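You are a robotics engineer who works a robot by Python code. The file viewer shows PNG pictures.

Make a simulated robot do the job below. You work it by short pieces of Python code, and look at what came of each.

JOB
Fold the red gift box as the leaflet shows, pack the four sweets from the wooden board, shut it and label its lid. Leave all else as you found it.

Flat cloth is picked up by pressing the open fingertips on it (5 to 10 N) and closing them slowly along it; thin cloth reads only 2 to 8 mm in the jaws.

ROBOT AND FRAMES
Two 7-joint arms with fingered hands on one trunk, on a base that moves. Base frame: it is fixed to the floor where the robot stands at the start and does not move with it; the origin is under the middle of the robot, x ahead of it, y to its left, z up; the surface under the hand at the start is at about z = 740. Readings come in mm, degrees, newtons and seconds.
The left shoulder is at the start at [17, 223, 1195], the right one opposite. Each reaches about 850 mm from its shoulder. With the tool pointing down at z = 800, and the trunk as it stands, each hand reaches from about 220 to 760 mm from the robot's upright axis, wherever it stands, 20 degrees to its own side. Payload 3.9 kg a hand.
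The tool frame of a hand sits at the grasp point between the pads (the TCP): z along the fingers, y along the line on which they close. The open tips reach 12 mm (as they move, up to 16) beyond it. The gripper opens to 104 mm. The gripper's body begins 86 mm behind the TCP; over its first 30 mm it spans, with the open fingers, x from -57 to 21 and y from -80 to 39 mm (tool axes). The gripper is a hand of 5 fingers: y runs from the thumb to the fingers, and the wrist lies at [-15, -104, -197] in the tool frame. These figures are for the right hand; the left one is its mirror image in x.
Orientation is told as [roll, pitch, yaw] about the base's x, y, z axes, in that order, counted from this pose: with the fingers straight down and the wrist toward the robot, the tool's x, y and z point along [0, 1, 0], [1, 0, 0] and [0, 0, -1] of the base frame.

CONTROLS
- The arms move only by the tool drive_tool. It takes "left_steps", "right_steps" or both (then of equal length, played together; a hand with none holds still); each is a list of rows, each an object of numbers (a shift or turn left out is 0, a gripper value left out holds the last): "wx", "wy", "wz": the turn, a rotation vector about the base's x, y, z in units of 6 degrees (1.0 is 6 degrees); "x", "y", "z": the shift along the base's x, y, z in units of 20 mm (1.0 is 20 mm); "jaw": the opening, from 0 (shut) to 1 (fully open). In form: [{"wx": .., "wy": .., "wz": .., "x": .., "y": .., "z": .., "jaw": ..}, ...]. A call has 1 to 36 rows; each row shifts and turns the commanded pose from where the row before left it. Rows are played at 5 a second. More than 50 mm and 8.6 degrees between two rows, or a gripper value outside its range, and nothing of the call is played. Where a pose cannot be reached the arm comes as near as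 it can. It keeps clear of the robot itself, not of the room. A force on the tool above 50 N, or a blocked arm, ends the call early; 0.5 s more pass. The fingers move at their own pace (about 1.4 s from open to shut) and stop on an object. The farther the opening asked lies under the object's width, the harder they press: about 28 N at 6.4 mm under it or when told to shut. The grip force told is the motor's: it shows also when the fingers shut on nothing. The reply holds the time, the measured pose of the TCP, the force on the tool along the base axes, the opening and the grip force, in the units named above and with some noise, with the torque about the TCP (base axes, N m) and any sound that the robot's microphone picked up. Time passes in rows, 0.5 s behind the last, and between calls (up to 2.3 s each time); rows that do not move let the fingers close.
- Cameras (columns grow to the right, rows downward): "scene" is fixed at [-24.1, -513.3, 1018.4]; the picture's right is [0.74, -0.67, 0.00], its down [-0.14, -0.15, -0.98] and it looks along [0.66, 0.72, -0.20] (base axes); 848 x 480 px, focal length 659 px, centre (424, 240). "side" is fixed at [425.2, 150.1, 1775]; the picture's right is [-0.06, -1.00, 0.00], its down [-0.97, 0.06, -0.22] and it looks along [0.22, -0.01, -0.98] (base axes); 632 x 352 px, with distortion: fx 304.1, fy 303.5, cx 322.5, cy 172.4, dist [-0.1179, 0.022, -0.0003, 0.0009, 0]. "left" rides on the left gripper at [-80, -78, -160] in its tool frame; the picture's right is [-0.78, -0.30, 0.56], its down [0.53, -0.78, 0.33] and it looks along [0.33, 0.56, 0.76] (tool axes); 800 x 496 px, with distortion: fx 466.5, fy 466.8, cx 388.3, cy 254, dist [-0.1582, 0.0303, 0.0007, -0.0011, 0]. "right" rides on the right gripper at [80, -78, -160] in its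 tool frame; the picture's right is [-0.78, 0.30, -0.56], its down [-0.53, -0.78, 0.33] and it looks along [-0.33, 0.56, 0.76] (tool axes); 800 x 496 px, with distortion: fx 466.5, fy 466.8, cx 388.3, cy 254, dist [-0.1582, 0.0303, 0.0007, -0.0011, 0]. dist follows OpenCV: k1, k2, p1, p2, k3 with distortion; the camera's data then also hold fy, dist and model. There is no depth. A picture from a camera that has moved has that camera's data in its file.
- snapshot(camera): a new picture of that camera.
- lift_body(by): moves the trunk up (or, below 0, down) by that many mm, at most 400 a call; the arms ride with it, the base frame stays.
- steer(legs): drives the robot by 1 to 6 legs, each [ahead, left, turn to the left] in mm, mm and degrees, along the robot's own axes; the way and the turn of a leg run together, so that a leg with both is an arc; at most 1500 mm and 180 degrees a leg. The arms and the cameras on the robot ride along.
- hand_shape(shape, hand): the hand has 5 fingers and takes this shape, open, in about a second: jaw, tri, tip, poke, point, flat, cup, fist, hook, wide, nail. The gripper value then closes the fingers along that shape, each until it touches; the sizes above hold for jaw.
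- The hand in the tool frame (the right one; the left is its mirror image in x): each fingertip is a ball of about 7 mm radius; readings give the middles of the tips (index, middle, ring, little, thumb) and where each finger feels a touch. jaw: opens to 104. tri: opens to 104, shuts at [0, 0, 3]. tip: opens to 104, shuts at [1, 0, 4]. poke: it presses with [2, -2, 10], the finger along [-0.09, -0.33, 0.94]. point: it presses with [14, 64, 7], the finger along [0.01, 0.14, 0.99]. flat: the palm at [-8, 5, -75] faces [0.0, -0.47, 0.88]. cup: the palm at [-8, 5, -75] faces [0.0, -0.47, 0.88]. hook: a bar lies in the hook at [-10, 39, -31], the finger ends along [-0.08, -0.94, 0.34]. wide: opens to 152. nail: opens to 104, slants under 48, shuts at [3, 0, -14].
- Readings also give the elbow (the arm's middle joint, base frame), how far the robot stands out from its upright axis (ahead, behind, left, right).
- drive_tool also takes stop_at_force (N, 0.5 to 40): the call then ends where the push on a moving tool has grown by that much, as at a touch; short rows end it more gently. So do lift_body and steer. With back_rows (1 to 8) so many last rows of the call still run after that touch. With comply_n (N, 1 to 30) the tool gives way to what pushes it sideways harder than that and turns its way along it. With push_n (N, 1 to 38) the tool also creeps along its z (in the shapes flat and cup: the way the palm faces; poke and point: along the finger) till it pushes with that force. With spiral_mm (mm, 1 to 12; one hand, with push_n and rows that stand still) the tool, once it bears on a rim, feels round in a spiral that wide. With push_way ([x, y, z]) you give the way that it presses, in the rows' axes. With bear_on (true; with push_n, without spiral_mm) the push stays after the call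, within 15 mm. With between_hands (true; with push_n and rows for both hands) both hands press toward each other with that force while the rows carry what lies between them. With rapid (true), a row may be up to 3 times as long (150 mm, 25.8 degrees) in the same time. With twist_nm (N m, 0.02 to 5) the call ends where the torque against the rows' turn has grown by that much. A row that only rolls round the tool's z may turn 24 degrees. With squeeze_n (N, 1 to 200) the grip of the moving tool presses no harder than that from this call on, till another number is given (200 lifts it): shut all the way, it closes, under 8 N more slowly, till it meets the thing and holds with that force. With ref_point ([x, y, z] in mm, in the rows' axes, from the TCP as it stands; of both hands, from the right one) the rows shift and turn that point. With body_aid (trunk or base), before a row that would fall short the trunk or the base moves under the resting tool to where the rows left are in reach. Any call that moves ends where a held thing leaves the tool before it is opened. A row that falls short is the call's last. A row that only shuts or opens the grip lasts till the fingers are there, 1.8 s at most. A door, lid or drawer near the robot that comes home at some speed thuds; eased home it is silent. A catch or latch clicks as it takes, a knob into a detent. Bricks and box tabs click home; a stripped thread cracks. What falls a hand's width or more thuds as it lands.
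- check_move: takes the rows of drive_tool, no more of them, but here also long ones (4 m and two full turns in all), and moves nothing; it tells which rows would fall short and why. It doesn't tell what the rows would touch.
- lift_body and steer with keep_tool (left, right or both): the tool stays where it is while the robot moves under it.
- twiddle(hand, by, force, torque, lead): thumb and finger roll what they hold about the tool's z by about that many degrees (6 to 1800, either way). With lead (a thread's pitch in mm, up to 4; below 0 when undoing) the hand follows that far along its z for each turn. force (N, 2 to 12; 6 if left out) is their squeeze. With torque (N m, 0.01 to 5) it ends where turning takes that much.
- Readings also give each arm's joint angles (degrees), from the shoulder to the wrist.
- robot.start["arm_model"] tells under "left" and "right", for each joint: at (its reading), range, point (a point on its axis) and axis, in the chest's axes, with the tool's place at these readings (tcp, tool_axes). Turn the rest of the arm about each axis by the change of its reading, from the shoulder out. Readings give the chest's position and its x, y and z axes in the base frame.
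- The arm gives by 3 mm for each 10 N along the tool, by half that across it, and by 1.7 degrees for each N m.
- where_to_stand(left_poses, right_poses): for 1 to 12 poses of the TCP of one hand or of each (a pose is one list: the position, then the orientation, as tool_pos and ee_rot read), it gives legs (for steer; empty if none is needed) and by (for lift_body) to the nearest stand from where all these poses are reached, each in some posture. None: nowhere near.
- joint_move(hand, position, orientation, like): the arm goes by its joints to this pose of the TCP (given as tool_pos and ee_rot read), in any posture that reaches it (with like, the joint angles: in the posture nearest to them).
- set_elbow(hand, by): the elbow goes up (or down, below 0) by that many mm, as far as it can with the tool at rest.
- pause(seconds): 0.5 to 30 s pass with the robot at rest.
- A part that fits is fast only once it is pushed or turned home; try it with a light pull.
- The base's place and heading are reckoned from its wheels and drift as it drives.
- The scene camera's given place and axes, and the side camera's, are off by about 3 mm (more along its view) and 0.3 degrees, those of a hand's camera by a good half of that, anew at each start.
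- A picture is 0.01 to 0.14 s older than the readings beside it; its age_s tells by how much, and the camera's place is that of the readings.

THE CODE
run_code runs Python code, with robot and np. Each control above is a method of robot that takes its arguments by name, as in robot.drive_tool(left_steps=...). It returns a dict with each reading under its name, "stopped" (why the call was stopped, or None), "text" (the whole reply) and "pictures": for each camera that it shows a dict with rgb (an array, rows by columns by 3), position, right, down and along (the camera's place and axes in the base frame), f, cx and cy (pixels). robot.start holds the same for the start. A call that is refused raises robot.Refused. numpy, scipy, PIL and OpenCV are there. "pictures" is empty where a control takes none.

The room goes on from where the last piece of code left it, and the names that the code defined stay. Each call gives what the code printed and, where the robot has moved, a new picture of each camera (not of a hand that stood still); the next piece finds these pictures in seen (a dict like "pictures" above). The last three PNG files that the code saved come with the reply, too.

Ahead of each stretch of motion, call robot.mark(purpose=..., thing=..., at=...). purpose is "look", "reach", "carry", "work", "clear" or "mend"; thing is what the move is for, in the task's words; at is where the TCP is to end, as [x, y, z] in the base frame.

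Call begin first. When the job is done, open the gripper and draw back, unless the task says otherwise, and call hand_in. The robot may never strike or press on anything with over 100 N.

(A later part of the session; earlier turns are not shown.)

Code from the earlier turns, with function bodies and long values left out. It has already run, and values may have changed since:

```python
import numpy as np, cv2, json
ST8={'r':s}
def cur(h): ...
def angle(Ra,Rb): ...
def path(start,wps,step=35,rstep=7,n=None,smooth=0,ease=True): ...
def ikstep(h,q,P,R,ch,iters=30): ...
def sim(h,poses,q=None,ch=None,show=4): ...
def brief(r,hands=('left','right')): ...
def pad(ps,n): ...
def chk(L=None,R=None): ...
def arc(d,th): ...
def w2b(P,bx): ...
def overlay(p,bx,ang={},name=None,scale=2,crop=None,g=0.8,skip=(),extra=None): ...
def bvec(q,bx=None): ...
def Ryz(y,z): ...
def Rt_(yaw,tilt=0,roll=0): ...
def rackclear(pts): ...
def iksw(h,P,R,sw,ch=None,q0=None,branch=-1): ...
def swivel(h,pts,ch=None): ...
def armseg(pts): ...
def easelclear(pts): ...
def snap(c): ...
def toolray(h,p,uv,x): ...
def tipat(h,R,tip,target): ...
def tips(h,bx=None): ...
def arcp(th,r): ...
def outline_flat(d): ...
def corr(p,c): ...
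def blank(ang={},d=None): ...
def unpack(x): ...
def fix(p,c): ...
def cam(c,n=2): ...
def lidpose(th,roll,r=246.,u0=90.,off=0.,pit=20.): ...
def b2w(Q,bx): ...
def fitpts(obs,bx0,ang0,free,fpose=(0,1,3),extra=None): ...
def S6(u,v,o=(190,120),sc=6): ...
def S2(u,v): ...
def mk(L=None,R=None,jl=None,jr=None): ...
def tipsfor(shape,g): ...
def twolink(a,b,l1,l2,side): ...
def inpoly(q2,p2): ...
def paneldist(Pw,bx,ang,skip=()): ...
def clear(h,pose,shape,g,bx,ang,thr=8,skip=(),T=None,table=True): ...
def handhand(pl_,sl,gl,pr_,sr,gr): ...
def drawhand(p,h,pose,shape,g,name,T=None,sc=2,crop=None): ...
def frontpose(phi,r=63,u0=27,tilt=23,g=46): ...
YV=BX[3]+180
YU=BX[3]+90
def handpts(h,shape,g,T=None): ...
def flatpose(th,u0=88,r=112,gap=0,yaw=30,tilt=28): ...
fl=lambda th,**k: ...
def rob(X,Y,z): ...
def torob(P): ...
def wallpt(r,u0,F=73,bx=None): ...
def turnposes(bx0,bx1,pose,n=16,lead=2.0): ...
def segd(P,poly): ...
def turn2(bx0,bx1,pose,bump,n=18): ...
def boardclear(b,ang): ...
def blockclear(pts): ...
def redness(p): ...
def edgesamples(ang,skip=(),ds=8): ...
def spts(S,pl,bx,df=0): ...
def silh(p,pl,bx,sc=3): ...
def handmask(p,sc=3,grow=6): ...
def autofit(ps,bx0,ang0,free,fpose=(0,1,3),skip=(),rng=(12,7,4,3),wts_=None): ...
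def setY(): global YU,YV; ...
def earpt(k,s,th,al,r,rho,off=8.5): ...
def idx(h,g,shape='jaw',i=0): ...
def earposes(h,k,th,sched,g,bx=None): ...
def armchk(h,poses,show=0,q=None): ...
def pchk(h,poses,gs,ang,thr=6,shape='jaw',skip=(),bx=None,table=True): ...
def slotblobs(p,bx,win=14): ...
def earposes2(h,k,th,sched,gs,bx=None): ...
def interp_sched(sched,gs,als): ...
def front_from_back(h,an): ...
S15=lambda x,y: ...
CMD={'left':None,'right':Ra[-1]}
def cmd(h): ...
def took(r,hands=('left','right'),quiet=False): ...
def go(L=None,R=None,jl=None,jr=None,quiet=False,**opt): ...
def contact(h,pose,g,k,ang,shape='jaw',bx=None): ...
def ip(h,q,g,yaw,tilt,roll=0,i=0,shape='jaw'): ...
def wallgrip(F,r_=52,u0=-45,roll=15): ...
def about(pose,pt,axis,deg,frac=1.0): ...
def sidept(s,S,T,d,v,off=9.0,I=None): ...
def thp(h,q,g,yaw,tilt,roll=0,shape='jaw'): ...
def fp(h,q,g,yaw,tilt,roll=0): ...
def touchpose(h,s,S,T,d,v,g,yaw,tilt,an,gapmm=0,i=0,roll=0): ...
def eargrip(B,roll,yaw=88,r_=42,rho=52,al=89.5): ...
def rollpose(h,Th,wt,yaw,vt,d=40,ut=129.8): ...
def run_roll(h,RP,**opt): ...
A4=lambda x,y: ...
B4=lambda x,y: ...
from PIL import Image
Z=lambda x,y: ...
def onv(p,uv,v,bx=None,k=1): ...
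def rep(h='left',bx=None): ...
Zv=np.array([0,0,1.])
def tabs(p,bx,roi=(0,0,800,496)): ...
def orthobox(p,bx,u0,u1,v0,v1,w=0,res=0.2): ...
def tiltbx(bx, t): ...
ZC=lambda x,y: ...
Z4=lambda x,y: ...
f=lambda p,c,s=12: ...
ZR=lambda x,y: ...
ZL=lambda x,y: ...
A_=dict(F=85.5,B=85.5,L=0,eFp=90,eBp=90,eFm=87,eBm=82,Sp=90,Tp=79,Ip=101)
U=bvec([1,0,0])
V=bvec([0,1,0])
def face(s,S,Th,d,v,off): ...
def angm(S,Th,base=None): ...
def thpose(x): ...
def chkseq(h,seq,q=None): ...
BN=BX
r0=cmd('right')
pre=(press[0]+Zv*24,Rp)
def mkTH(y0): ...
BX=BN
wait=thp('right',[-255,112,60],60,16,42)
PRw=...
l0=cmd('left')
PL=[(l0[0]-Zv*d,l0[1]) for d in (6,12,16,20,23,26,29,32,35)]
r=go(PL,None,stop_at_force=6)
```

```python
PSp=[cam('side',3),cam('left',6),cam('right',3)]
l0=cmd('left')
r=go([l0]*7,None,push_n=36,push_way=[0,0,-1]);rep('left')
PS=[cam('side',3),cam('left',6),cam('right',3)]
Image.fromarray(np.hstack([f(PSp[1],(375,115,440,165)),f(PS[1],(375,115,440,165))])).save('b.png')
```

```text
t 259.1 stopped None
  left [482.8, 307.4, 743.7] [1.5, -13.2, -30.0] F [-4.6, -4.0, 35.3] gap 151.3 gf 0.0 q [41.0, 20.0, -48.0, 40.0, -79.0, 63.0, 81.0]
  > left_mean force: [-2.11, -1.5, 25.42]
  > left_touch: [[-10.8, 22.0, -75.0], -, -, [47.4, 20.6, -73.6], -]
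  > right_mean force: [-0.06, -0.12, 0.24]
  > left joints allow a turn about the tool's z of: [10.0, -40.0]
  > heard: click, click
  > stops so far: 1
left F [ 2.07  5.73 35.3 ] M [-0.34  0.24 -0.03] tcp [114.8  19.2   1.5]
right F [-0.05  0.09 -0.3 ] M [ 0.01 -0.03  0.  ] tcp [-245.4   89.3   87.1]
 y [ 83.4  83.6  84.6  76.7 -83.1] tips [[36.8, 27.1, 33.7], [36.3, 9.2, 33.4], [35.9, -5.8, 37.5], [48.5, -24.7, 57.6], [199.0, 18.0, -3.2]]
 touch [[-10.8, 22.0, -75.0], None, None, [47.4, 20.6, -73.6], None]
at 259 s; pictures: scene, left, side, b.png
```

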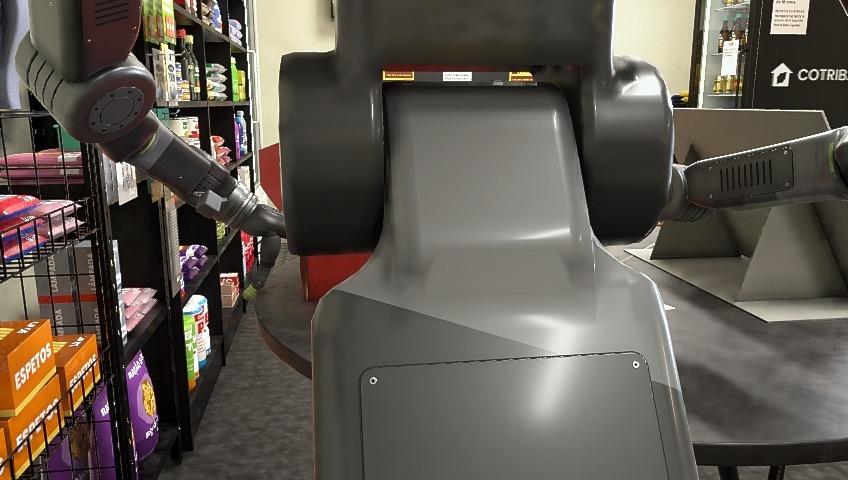

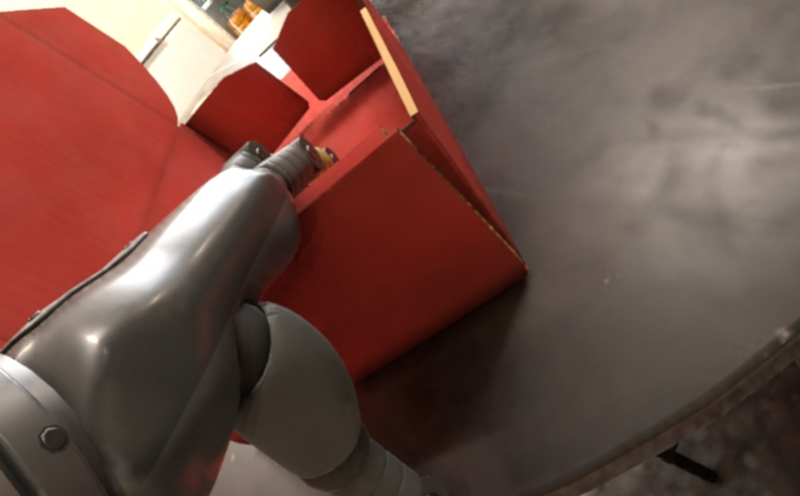

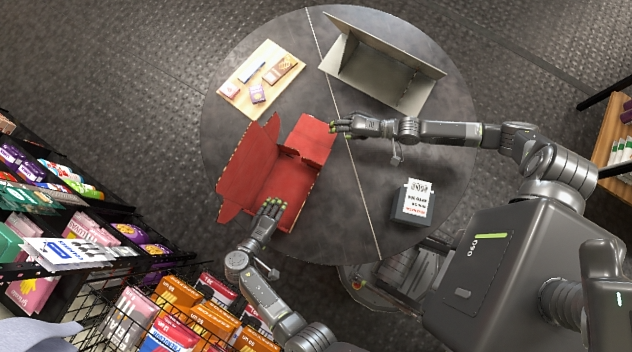

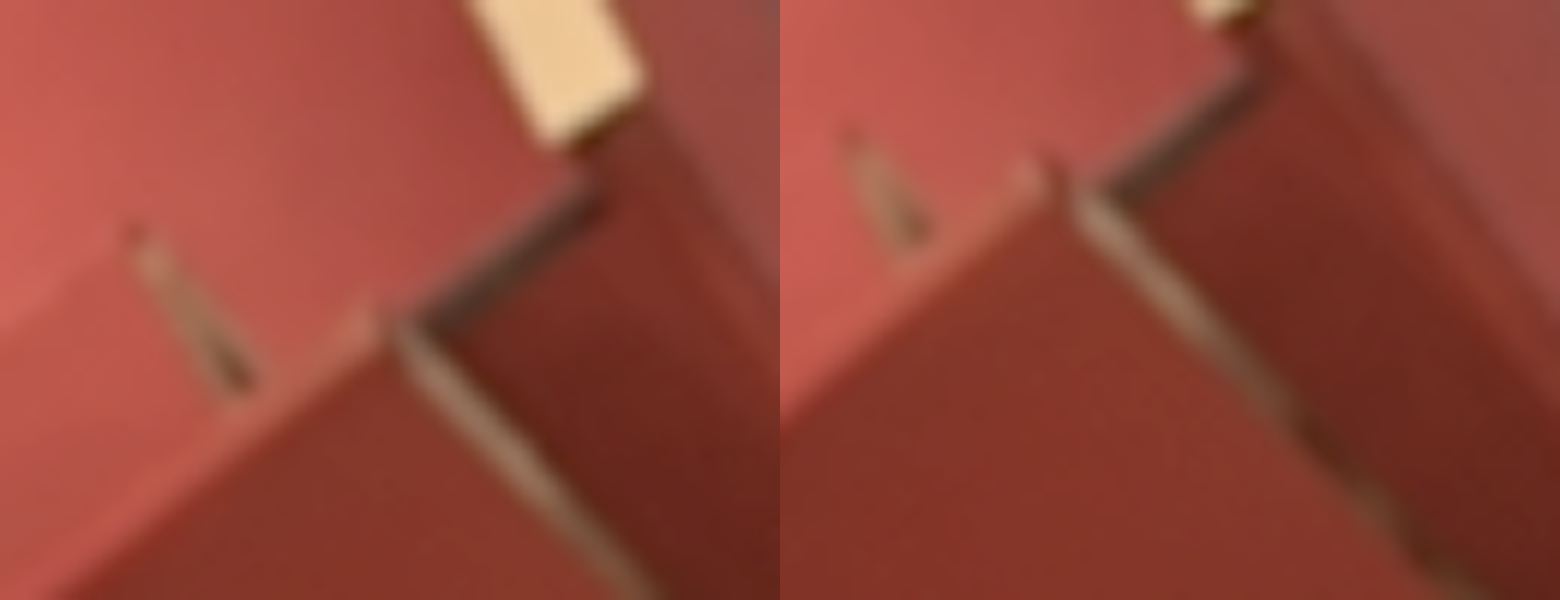

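```python
r=robot.hand_shape(shape='jaw',hand='right');took(r,('right',),True)
CMD['left']=None;l0=cmd('left');edge=b2w([122,0,-2],BX)
lt=about(l0,edge,V,5.5);lt=(lt[0]+U*3.5,lt[1])
robot.mark(purpose='work',thing='gift box, rock it to lift its right side panel',at=lt[0].tolist())
CMD['right']=None;r0=cmd('right')
r=go(path(l0,[lt],n=5),None,push_n=18,push_way=[0,0,-1],bear_on=True);rep('left')
PS=[cam('side',3),cam('left',3),cam('right',3)]
```

```text
t 261.4 stopped None
  left [479.2, 308.9, 744.1] [1.0, -17.8, -29.8] F [0.4, -0.3, 16.8] gap 150.9 gf 0.1 q [41.0, 19.0, -45.0, 36.0, -75.0, 66.0, 75.0]
  > left_still pressing with: 18
  > left_touch: [-, -, -, [48.1, 20.4, -73.5], -]
  > left joints allow a turn about the tool's z of: [10.0, -60.0]
  > stops so far: 1
left F [-0.5   0.07 16.8 ] M [-0.2  -0.11 -0.08] tcp [118.7  19.6   1.9]
right F [ 0.1  -0.17  0.3 ] M [ 0.03 -0.01  0.03] tcp [-247.    87.1   86.8]
 y [ 82.4  83.6  84.6  78.  -83.1] tips [[44.4, 27.6, 39.7], [42.9, 9.2, 39.9], [43.0, -5.8, 43.8], [56.1, -25.2, 63.8], [202.3, 18.6, -9.5]]
 touch [None, None, None, [48.1, 20.4, -73.5], None]
at 261 s; pictures: scene, right, left, side
```

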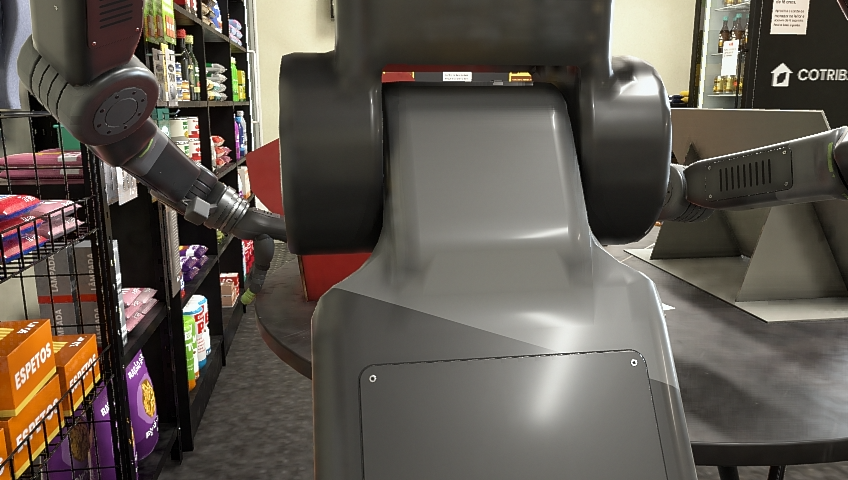

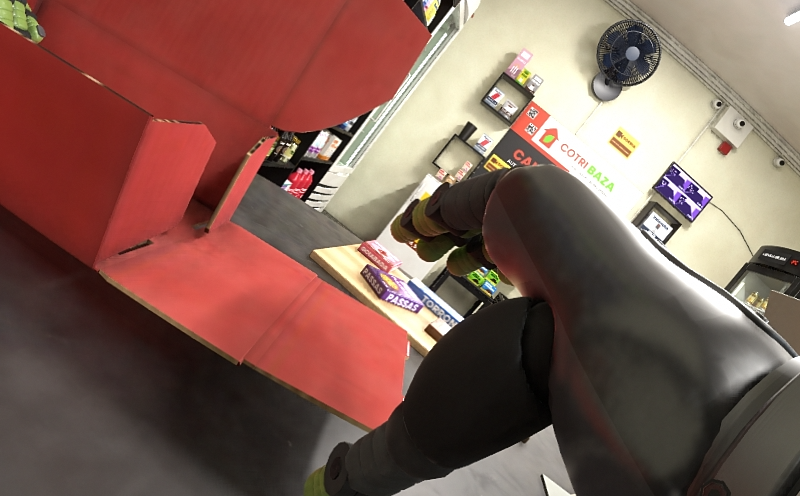

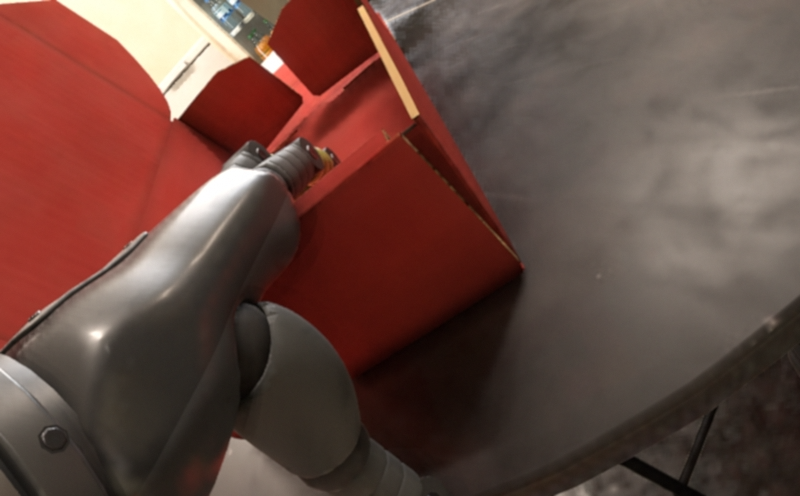

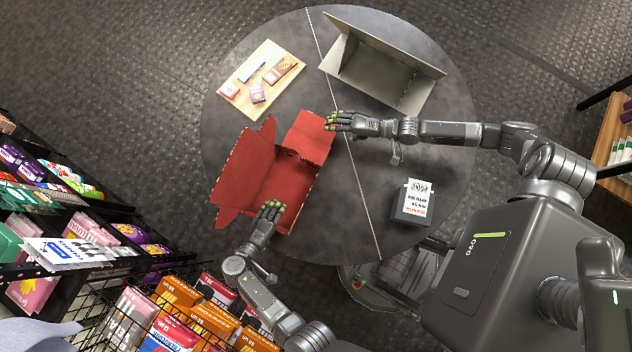

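```python
A_.update(Tp=90,Ip=90,F=87,B=87)
b,a=autofit(PS,tiltbx(BX,4),A_,['F','B','L','Sm'],fpose=(0,1,2,3,5),rng=(12,8,5,4,3))
overlay(PS[2],b,a,'a.png',2)
pl=blank(a)[0];print('panel front edge',w2b(b2w(pl['Im'][[0,1,2,-1]],b),BX).round(1),'left edge',w2b(b2w([[122,78,-2],[122,-78,-2]],b),BX).round(1))
print(tips('right'))
```

```text
pose [ 592.8  268.7  754.3 -119.     0.     5.7] {'F': 88.4, 'B': 84.8, 'L': 0.5, 'Sm': 2.7} sd [0.7 0.4 0.5 0.1 0.3 0.9 0.5 0.8 0.4] n [259, 135, 73] med 0.66
panel front edge [[-205.   -76.8   36.4]
 [-205.2   75.2   36.4]
 [-281.    72.1   47.5]
 [-280.8  -73.9   47.5]] left edge [[121.   77.7  -2. ]
 [121.2 -78.3  -2. ]]
[[-227.7   45.1  122.4]
 [-244.3   39.3  122.8]
 [-260.5   36.4  126. ]
 [-279.4   46.   139.1]
 [-259.2  127.7   46.5]]
at 261 s; pictures: a.png
```

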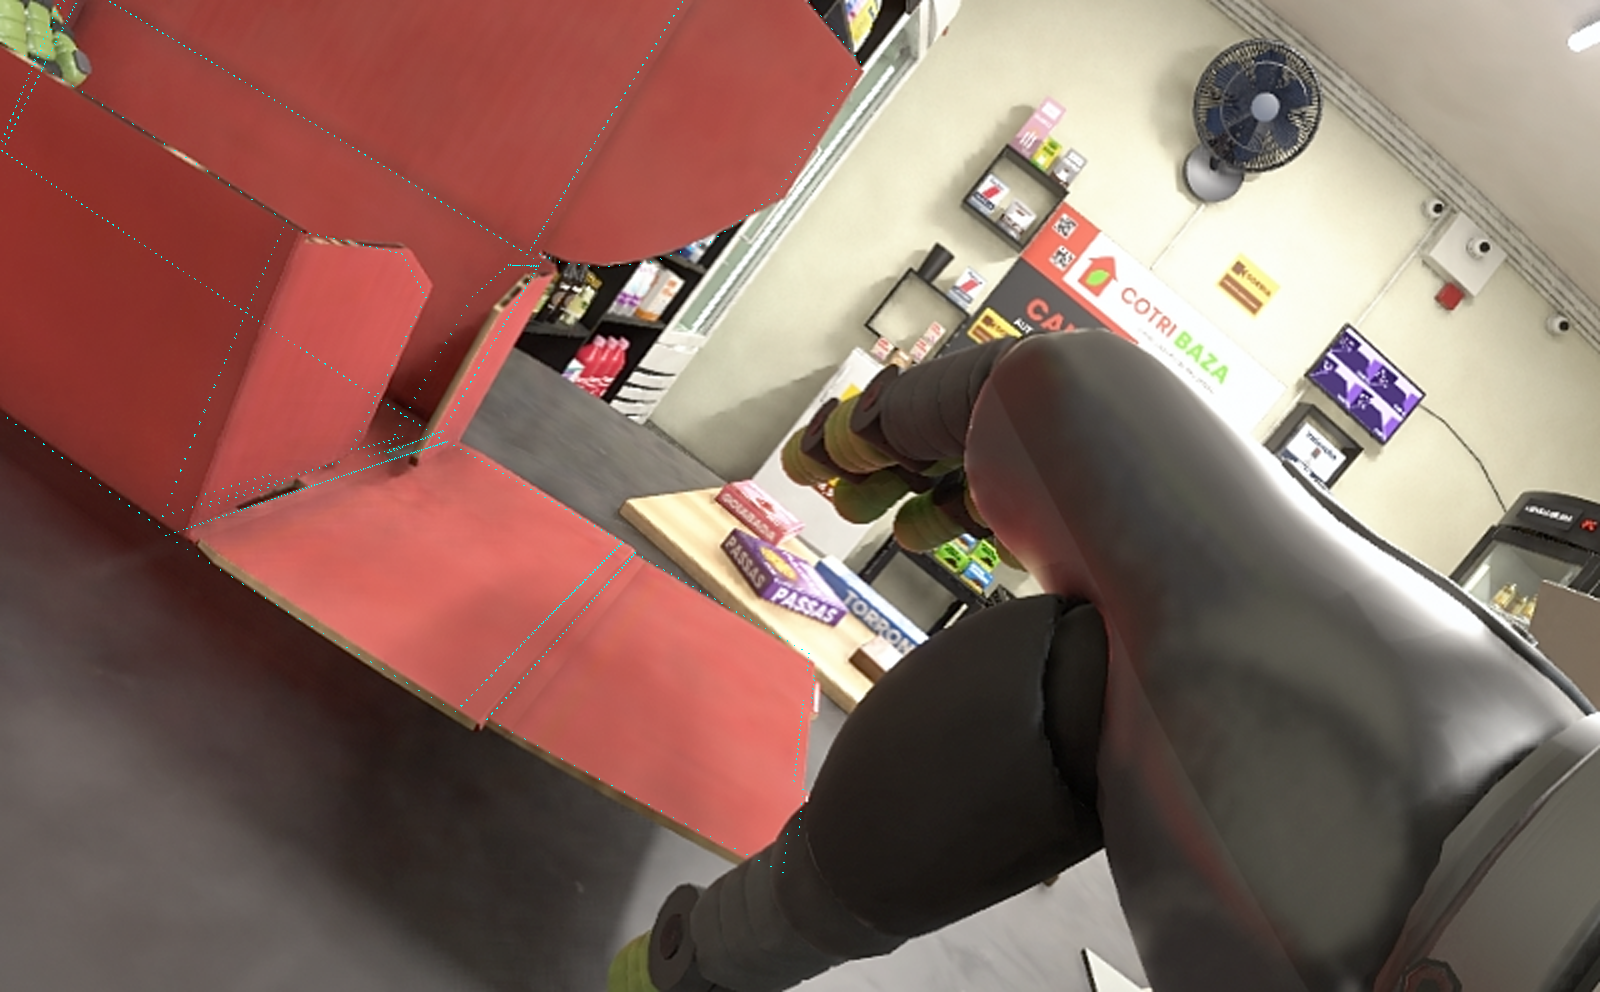

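```python
def _cmd0(h):
    P,R=cur(h);r=ST8['r'];F=np.array(r.get(h+'_mean force',r[h+'_wrist_force']),float)
    if r.get(h+'_still pressing with') or np.linalg.norm(np.array(r[h+'_wrist_force'])-F)>5: F=np.array(r[h+'_wrist_force'],float)
    if np.linalg.norm(F)<2.5: return P,R
    f_=R.T@F;return P-R@np.array([0.4*f_[0],0.45*f_[1]-0.18*f_[2],0.55*f_[2]-0.18*f_[1]]),R
BXL=BX;BXR=(BX[0]-3.5*U[0],BX[1]-3.5*U[1],742.2,BX[3])
BX=BXR;setY();CMD['right']=None;r0=cmd('right')
wa=thp('right',[-258,108,30],60,16,45);wb=thp('right',[-258,92,13],60,16,46);wc=thp('right',[-258,56,13],60,16,46);wd=thp('right',[-258,55,22],60,16,46)
PR=path(r0,[wa],n=3,ease=False)+path(wa,[wb,wc,wd],step=14,rstep=5,ease=False,smooth=1)
bt=tiltbx(BXR,5.5);pchk('right',PR,[90,75]+[60]*20,dict(A_,Sm=1),thr=5,bx=bt);armchk('right',PR)
robot.mark(purpose='reach',thing='right side panel of the gift box',at=wd[0].tolist())
r=go(None,PR,jr=60/104,stop_at_force=8);rep('right')
```

```text
right 7 [-252.   32.   39.] [(-5, 'th', 'Im')]
right err 0.0 rack 811 easel 147 block 121 qend [  8.  37. -37.  76.  39.  19.  -0.] elbow [  61. -414. 1001.]
t 266.3 stopped None
  right [800.8, 117.5, 792.0] [0.0, -46.2, 76.8] F [-0.4, -0.2, 0.5] gap 60.3 gf 0.2 q [8.0, 37.0, -37.0, 75.0, 38.0, 19.0, 1.0]
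  > left_still pressing with: 18
  > left_touch: [-, -, -, [47.7, 21.1, -73.1], -]
  > right_touch: [-, -, -, -, [-0.1, -35.1, -23.6]]
  > right joints allow a turn about the tool's z of: [40.0, -260.0]
  > stops so far: 1
left F [-0.15  0.26 18.3 ] M [-0.24 -0.08 -0.07] tcp [122.2  19.6   1.8]
right F [0.25 0.37 0.5 ] M [-0.03 -0.03 -0.03] tcp [-251.9   30.5   49.8]
 y [ 36.8  37.8  36.4  39.1 -37.7] tips [[-237.9, 4.7, 73.3], [-253.9, -0.2, 74.4], [-271.4, -1.4, 75.9], [-287.5, 1.2, 86.3], [-258.9, 53.1, 20.2]]
 touch [None, None, None, None, [-0.1, -35.1, -23.6]]
at 266 s; pictures: scene, right, side
```

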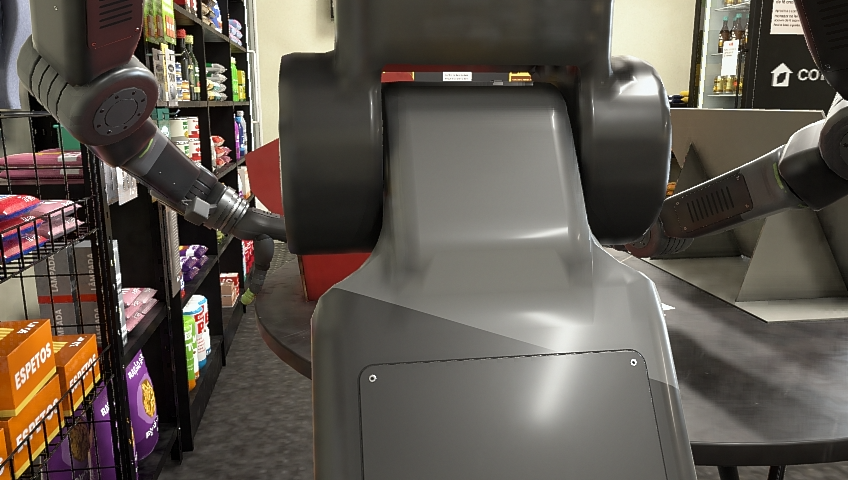

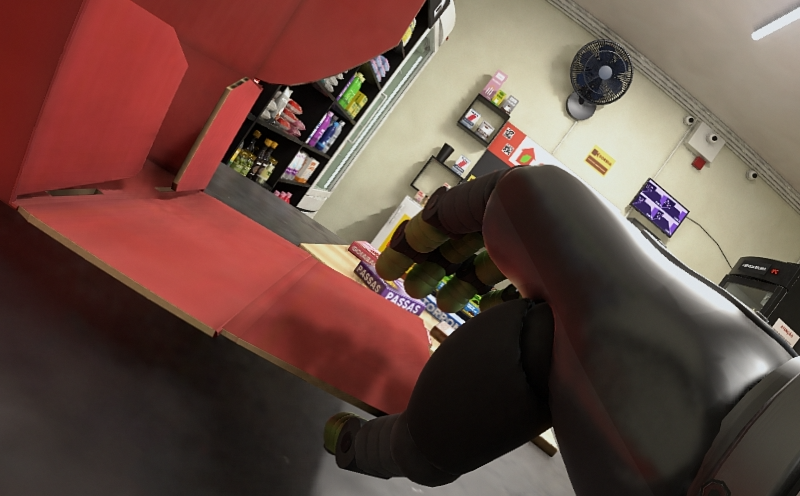

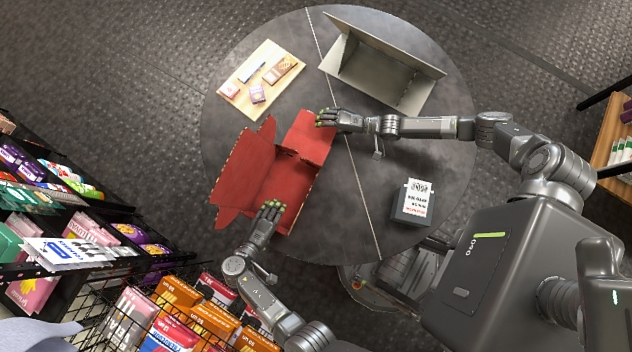

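```python
BX=BXL;setY();CMD['left']=None;l0=cmd('left');print(w2b(l0[0],BX))
bt=tiltbx(BX,5.5)
hl=(b2w([52,8,24],BX),Rt_(YV-45,0,0))
w1=(b2w([122,20,60],BX),Rt_(YU,12,0));w2=(b2w([104,18,116],BX),Rt_(YV-78,4,0));w3=(b2w([62,10,104],BX),Rt_(YV-55,0,0))
PL=path(l0,[w1,w2,w3,hl],step=28,rstep=7,smooth=1);n=len(PL)
gs=np.interp(np.arange(n),[0,1,4,6,8,n-1],[150,130,70,30,0,0]);print(n,gs)
for i,(p,g) in enumerate(zip(PL,gs)):
    ga=gs[max(i-2,0)]
    T=tipsfor('jaw',min(ga,104));T=T+np.array([[0,1,-0.7]]*4+[[0,-1,-0.7]])*max(ga-104,0)/2;T[:,0]*=-1
    print(i,w2b(p[0],BX).round(),round(ga),clear('left',p,'jaw',104,bt,A_,thr=9,T=T)[:4])
armchk('left',PL);
```

```text
[120.90536161  19.35978262 -10.03622742]
12 [150. 130. 110.  90.  70.  50.  30.  15.   0.   0.   0.   0.]
0 [121.  20.   7.] 150 [(-6, 'f3', 'Ip'), (-6, 'f3', 'Tp'), (-2, 'f3', 'eBp'), (0, 'f3', 'Sp')]
1 [122.  20.  31.] 150 [(2, 'f3', 'Ip'), (2, 'f3', 'Tp'), (7, 'f3', 'eBp'), (9, 'f3', 'Sp')]
2 [120.  20.  58.] 150 []
3 [114.  19.  85.] 130 []
4 [105.  18. 105.] 110 []
5 [ 94.  16. 112.] 90 []
6 [ 81.  14. 110.] 70 []
7 [ 70.  12. 103.] 50 []
8 [62. 10. 89.] 30 []
9 [57.  9. 65.] 15 []
10 [54.  8. 41.] 0 []
11 [52.  8. 24.] 0 [(4, 'f0', 'base'), (5, 'f1', 'base'), (6, 'th', 'base')]
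left err 0.1 rack 142 easel 629 block 376 qend [  31.   17.  -45.   72. -141.   49.  172.] elbow [ 185.  303. 1003.]
at 266 s; pictures: none, as the robot has not moved
```

```python
print([j['range'] for j in robot.start['arm_model']['left']['joints']] if 'joints' in robot.start['arm_model']['left'] else robot.start['arm_model']['left'])
hl=(b2w([54,8,24],BX),Rt_(YV-55,0,0));w3=(b2w([64,10,104],BX),Rt_(YV-62,0,0))
PL=path(l0,[w1,w2,w3,hl],step=28,rstep=7,smooth=1);o=armchk('left',PL);pchk('left',PL[-4:],10,A_,thr=9,bx=bt)
gs=np.interp(np.arange(len(PL)),[0,1,4,6,8,len(PL)-1],[150,130,70,30,0,0])
robot.mark(purpose='reach',thing='floor of the gift box, to hold it down',at=(hl[0]-Zv*13).tolist())
r=go(PL,None,jl=list(gs/152));rep('left');print(tips('right'))
```

```text
{'at': [-15.21, 55.42, 19.33, 123.66, 49.89, -71.85, 18.39], 'range': [[-66.0, 170.0], [-23.0, 147.0], [-147.0, 147.0], [2.0, 144.0], [-164.0, 164.0], [-115.0, 115.0], [-172.0, 172.0]], 'point': [[39.5, 151.2, 0.9], [39.5, 220.8, 1.0], [24.9, 301.8, -52.6], [10.4, 494.6, -177.6], [105.9, 481.3, -155.9], [290.9, 419.5, -90.8], [325.1, 419.6, -133.9]], 'axis': [[0.0, -1.0, -0.0019], [0.9651, 0.0006, -0.2619], [0.1487, -0.8244, 0.5461], [0.116, -0.5339, -0.8375], [-0.8998, 0.3005, -0.3163], [-0.2469, -0.9484, -0.1989], [-0.6222, -0.0022, 0.7829]], 'slides': [False, False, False, False, False, False, False], 'tcp': [400.4, 405.1, -285.4], 'tool_axes': [[-0.0001, 1.0, 0.0028], [0.9997, 0.0, 0.0258], [0.0258, 0.0028, -0.9997]]}
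left err 0.1 rack 143 easel 644 block 405 qend [  40.   22.  -61.   69. -123.   43.  163.] elbow [ 216.  329. 1037.]
  left 3 [53.  8. 12.] [(4, 'f0', 'base'), (5, 'f1', 'base'), (7, 'th', 'base')]
t 269.0 stopped stopped in row 11 (left hand): the force on the tool passed its limit at 54 N (the readings are from after the stop); the commanded pose is now the measured one
  left [546.6, 293.7, 815.5] [0.3, 2.9, 5.0] F [-0.2, -0.3, 0.1] gap 68.0 gf 0.0 q [45.0, 24.0, -61.0, 75.0, -125.0, 52.0, 169.0]
  > left joints allow a turn about the tool's z of: [60.0, 0.0]
  > stops so far: 2, the hardest at 54 N
  > stopped in row 11 (left hand): the force on the tool passed its limit at 54 N (the readings are from after the stop); the commanded pose is now the measured one
left F [0.03 0.36 0.1 ] M [ 0.    0.   -0.02] tcp [52.4  0.1 73.3]
right F [-0.63  0.11 -0.4 ] M [-0.    0.02  0.02] tcp [-253.6   25.9   47.6]
 y [ 43.   40.3  39.   48.2 -39.6] tips [[13.8, -19.1, 67.7], [25.9, -32.2, 67.4], [34.8, -43.3, 71.0], [36.1, -62.9, 85.1], [83.9, 24.5, 72.4]]
 touch None
[[-239.5   -0.    71. ]
 [-255.4   -4.9   72. ]
 [-273.    -6.2   73.6]
 [-289.    -3.6   84. ]
 [-260.6   48.6   18.2]]
at 269 s; hardest force stop 54 N; pictures: scene, right, left, side
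```

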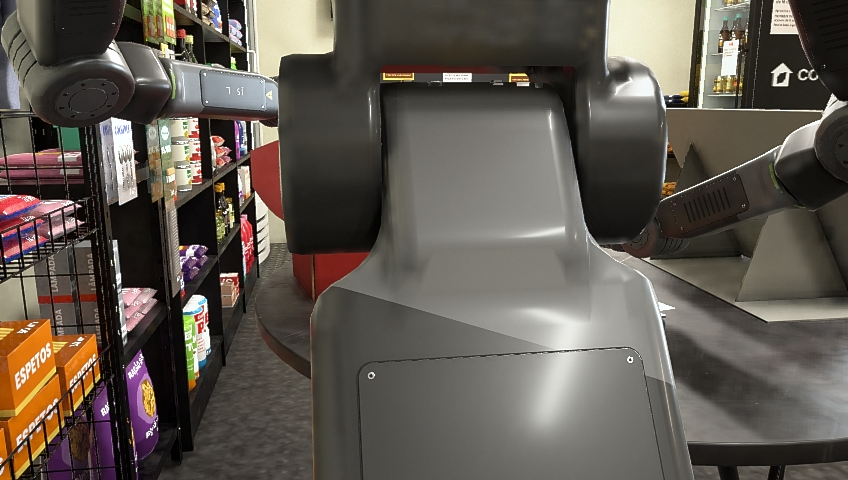

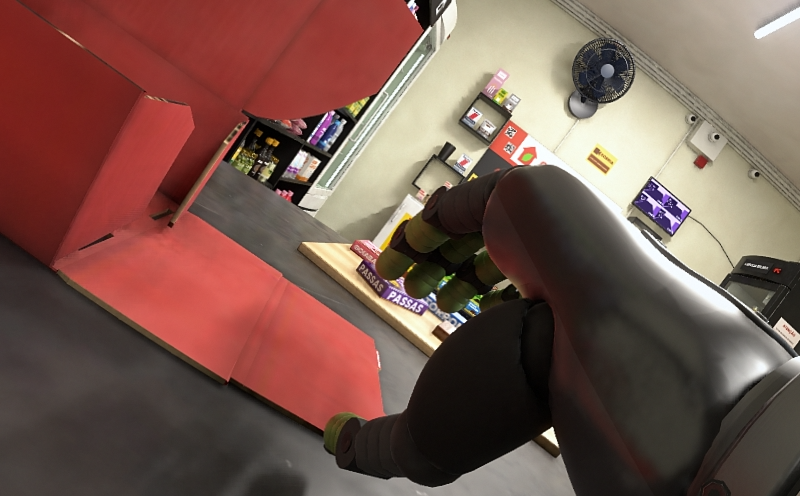

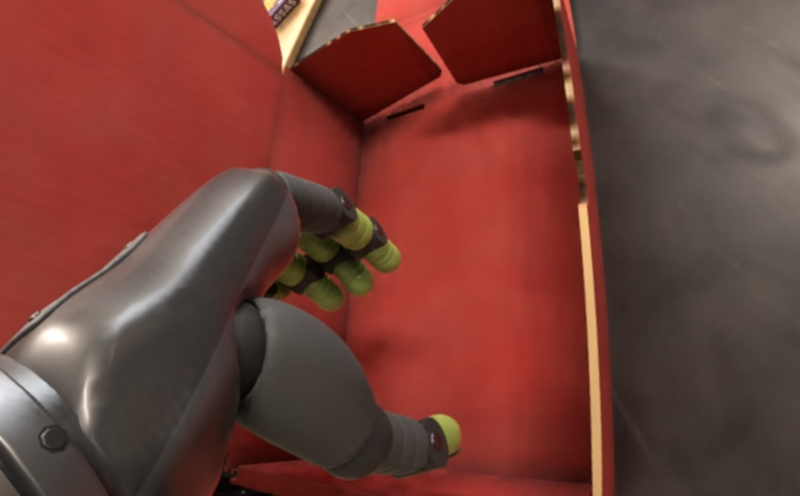

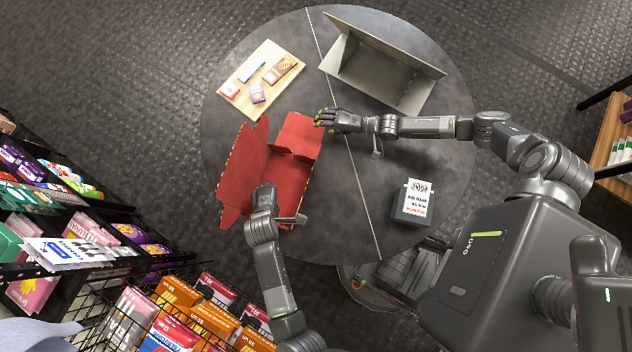

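```python
PS=[cam('side',3),cam('left',3),cam('right',3)]
best=None
for d in (8,12,16):
    c=b2w([120,0,0],BX);bb=list(BX);bb[3]+=d;o=b2w([120,0,0],bb);bb[0]+=c[0]-o[0];bb[1]+=c[1]-o[1]
    b,a=autofit(PS,tuple(bb),A_,['F','B','L','Sm'],rng=(20,12,8,5,4,3))
    if d==12: best=(b,a)
b,a=best
overlay(PS[1],b,a,'a.png',2);overlay(PS[0],b,a,'b.png',6,(190,60,380,260))
```

```text
pose [ 601.9  289.5  742.2 -111.6    0.     0. ] {'F': 80.0, 'B': 92.7, 'L': -5.6, 'Sm': -0.4} sd [0.4 0.2 0.1 0.2 0.7 1.  0.2] n [208, 106, 77] med 0.75
pose [ 598.8  279.6  742.2 -111.4    0.     0. ] {'F': 217.9, 'B': 84.7, 'L': 2.5, 'Sm': 1.1} sd [ 0.3  0.2  0.1 12.5  0.5  0.8  0.2] n [199, 68, 78] med 0.54
pose [ 598.8  279.5  742.2 -111.4    0.     0. ] {'F': 897.2, 'B': 84.7, 'L': 2.5, 'Sm': 1.1} sd [0.3 0.2 0.1 0.5 0.5 0.7 0.2] n [214, 91, 79] med 0.53
at 269 s; pictures: a.png, b.png
```

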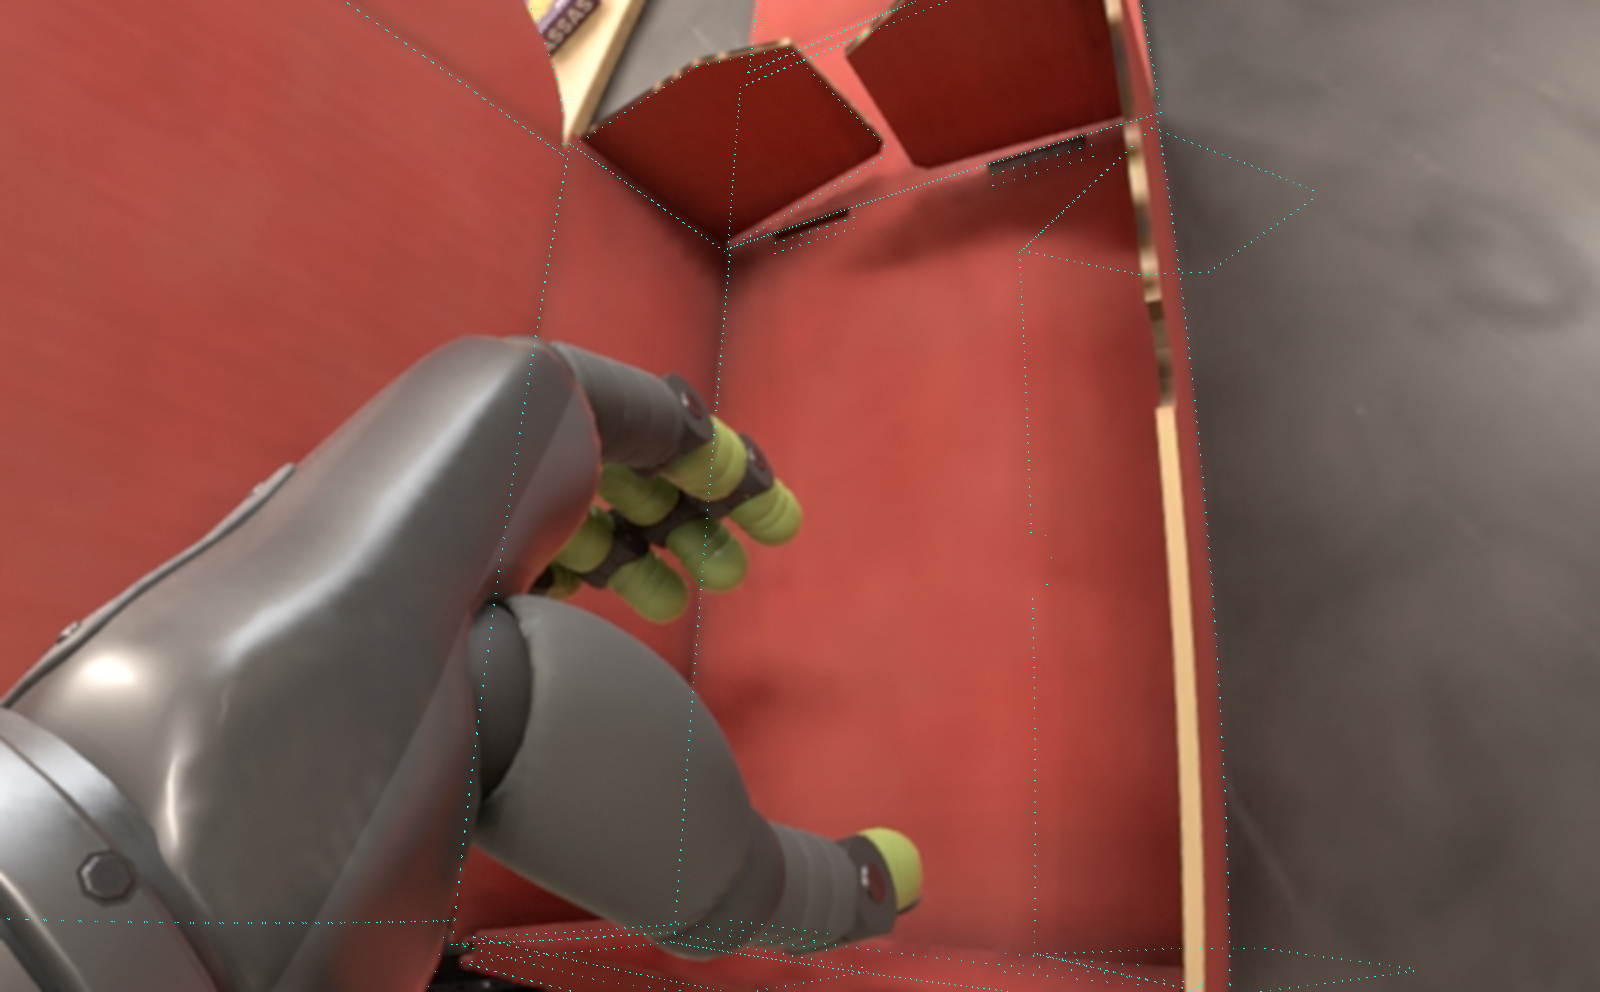

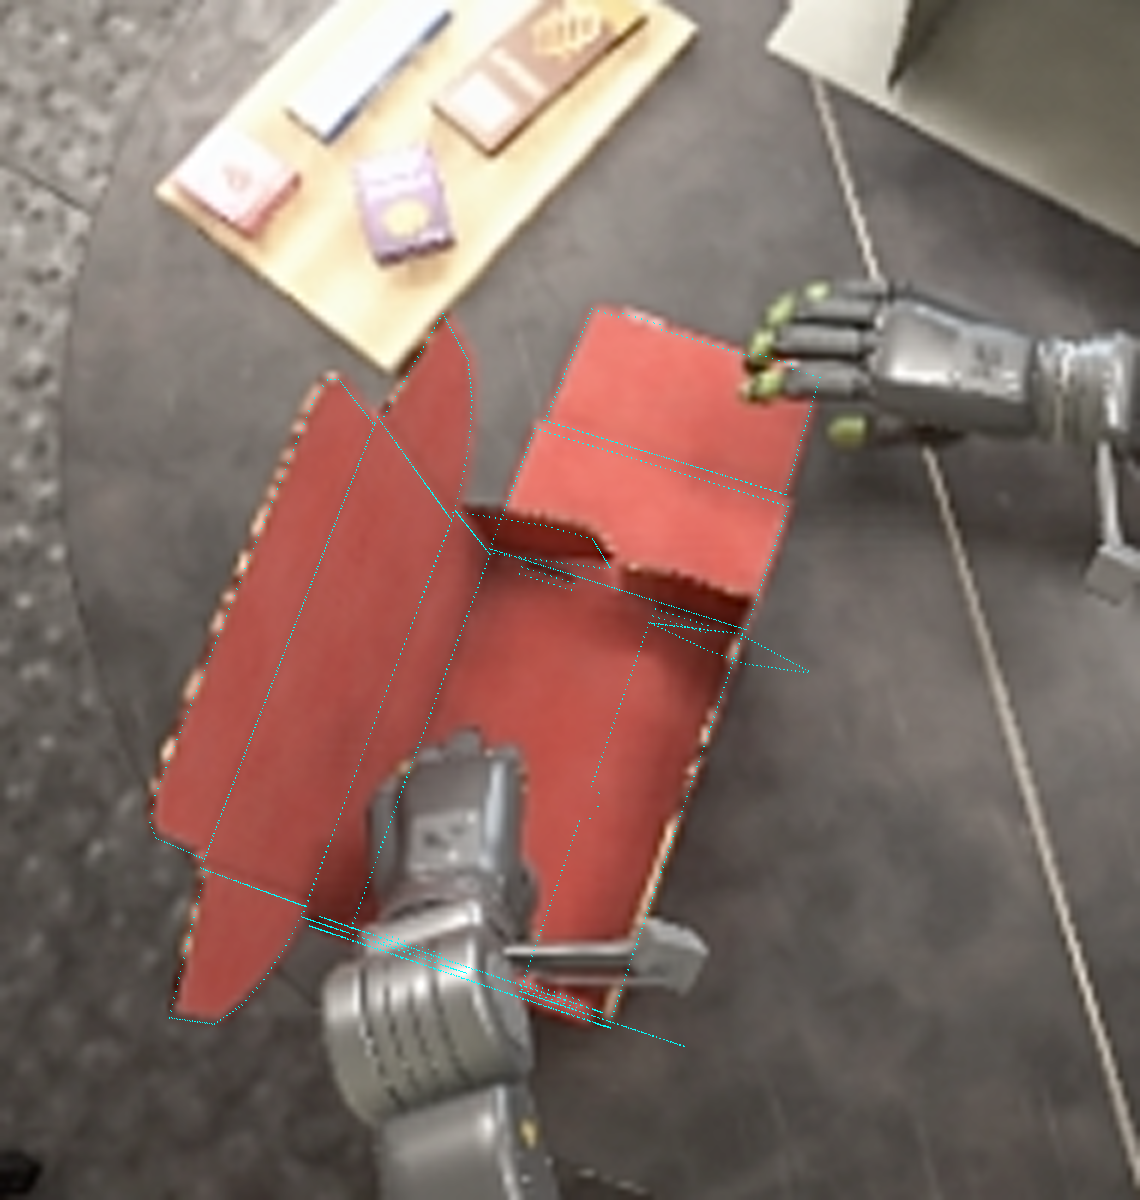

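```python
BX=(598.8,279.5,742.2,-111.4);setY();U=bvec([1,0,0]);V=bvec([0,1,0]);A_.update(F=86.5,B=85.5,L=1,Sm=0)
BN=BX;BT=(590.,258.,742.2,-122.);BTR=(590+3.5*0.848,258-3.5*0.53,742.2,-122.)
CMD['left']=CMD['right']=None;l0=cmd('left');r0=cmd('right')
gl=(b2w([117.5,20,61],BX),Rt_(YU,4,0))
PL=path(l0,[(b2w([66,6,104],BX),Rt_(YV-70,0,0)),(b2w([112,18,104],BX),Rt_(YU,3,0)),gl],step=24,rstep=7,smooth=1)
gs=[60,50,42]+[36]*(len(PL)-3)
pchk('left',PL,[68,68,60,50]+[40]*20,A_,thr=8);armchk('left',PL)
BX=BTR;setY();rw=thp('right',[-258,100,20],60,17,49);rin=thp('right',[-258,62,13],60,17,49);BX=BN;setY()
PR=path(r0,[rw],n=5);o=armchk('right',PR);armchk('right',path(rw,[rin],n=3),q=o[-1][0]);pchk('right',[rw,rin],60,A_,thr=12)
print(len(PL))
```

```text
left err 0.0 rack 141 easel 652 block 444 qend [ 46.  33. -64.  70. -87.  52. 117.] elbow [ 224.  384. 1073.]
right err 0.0 rack 810 easel 150 block 96 qend [ -8.  37. -28.  86.  39.  24.  -7.] elbow [  -8. -417.  998.]
right err 0.0 rack 810 easel 161 block 100 qend [ -0.  36. -32.  79.  38.  24.  -4.] elbow [  29. -409.  992.]
  right 1 [-243.  110.   43.] [(8, 'th', 'table')]
8
at 269 s; pictures: none, as the robot has not moved
```

```python
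BX=BTR;setY();rw=thp('right',[-258,96,20],60,22,48);rin=thp('right',[-258,62,13],60,22,48);BX=BN;setY()
PR=path(r0,[rw],n=5);armchk('right',PR)
robot.mark(purpose='mend',thing='left wall of the gift box, to turn it back and hold it',at=gl[0].tolist())
r=go(PL+[gl],PR,jl=[g/152 for g in gs]+[0]);rep('left')
```

```text
right err 0.0 rack 810 easel 148 block 117 qend [ -3.  42. -35.  84.  38.  25.  -1.] elbow [  15. -438. 1013.]
t 273.6 stopped None
  left [481.0, 300.9, 805.0] [-0.3, -4.9, -21.3] F [0.2, 0.0, -0.1] gap 4.6 gf 28.2 q [42.0, 31.0, -55.0, 70.0, -92.0, 56.0, 117.0]
  right [763.7, 58.3, 793.8] [0.3, -48.1, 79.6] F [0.0, 0.0, 0.3] gap 60.3 gf 0.1 q [-3.0, 42.0, -34.0, 84.0, 38.0, 25.0, -0.0]
  > left_touch: [[-8.6, 5.9, 3.6], [9.9, 3.9, 2.8], [26.1, 1.8, -1.3], [41.5, 1.4, -13.2], [-0.6, -4.0, 3.1]]
  > left joints allow a turn about the tool's z of: [70.0, -30.0]
  > right joints allow a turn about the tool's z of: [50.0, -240.0]
  > stops so far: 2, the hardest at 54 N
left F [-0.19 -0.07 -0.1 ] M [ 0.02 -0.    0.  ] tcp [117.5  23.1  62.8]
right F [0.  0.  0.3] M [ 0.04  0.01 -0.02] tcp [-234.2  145.8   51.6]
 y [10.6  8.9  7.3  7.  -9.4] tips [[106.5, 29.6, 59.4], [108.4, 13.2, 60.2], [110.3, -4.5, 64.4], [111.7, -18.7, 75.8], [126.7, 25.2, 60.1]]
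 touch [[-8.6, 5.9, 3.6], [9.9, 3.9, 2.8], [26.1, 1.8, -1.3], [41.5, 1.4, -13.2], [-0.6, -4.0, 3.1]]
at 274 s; pictures: scene, right, left, side
```

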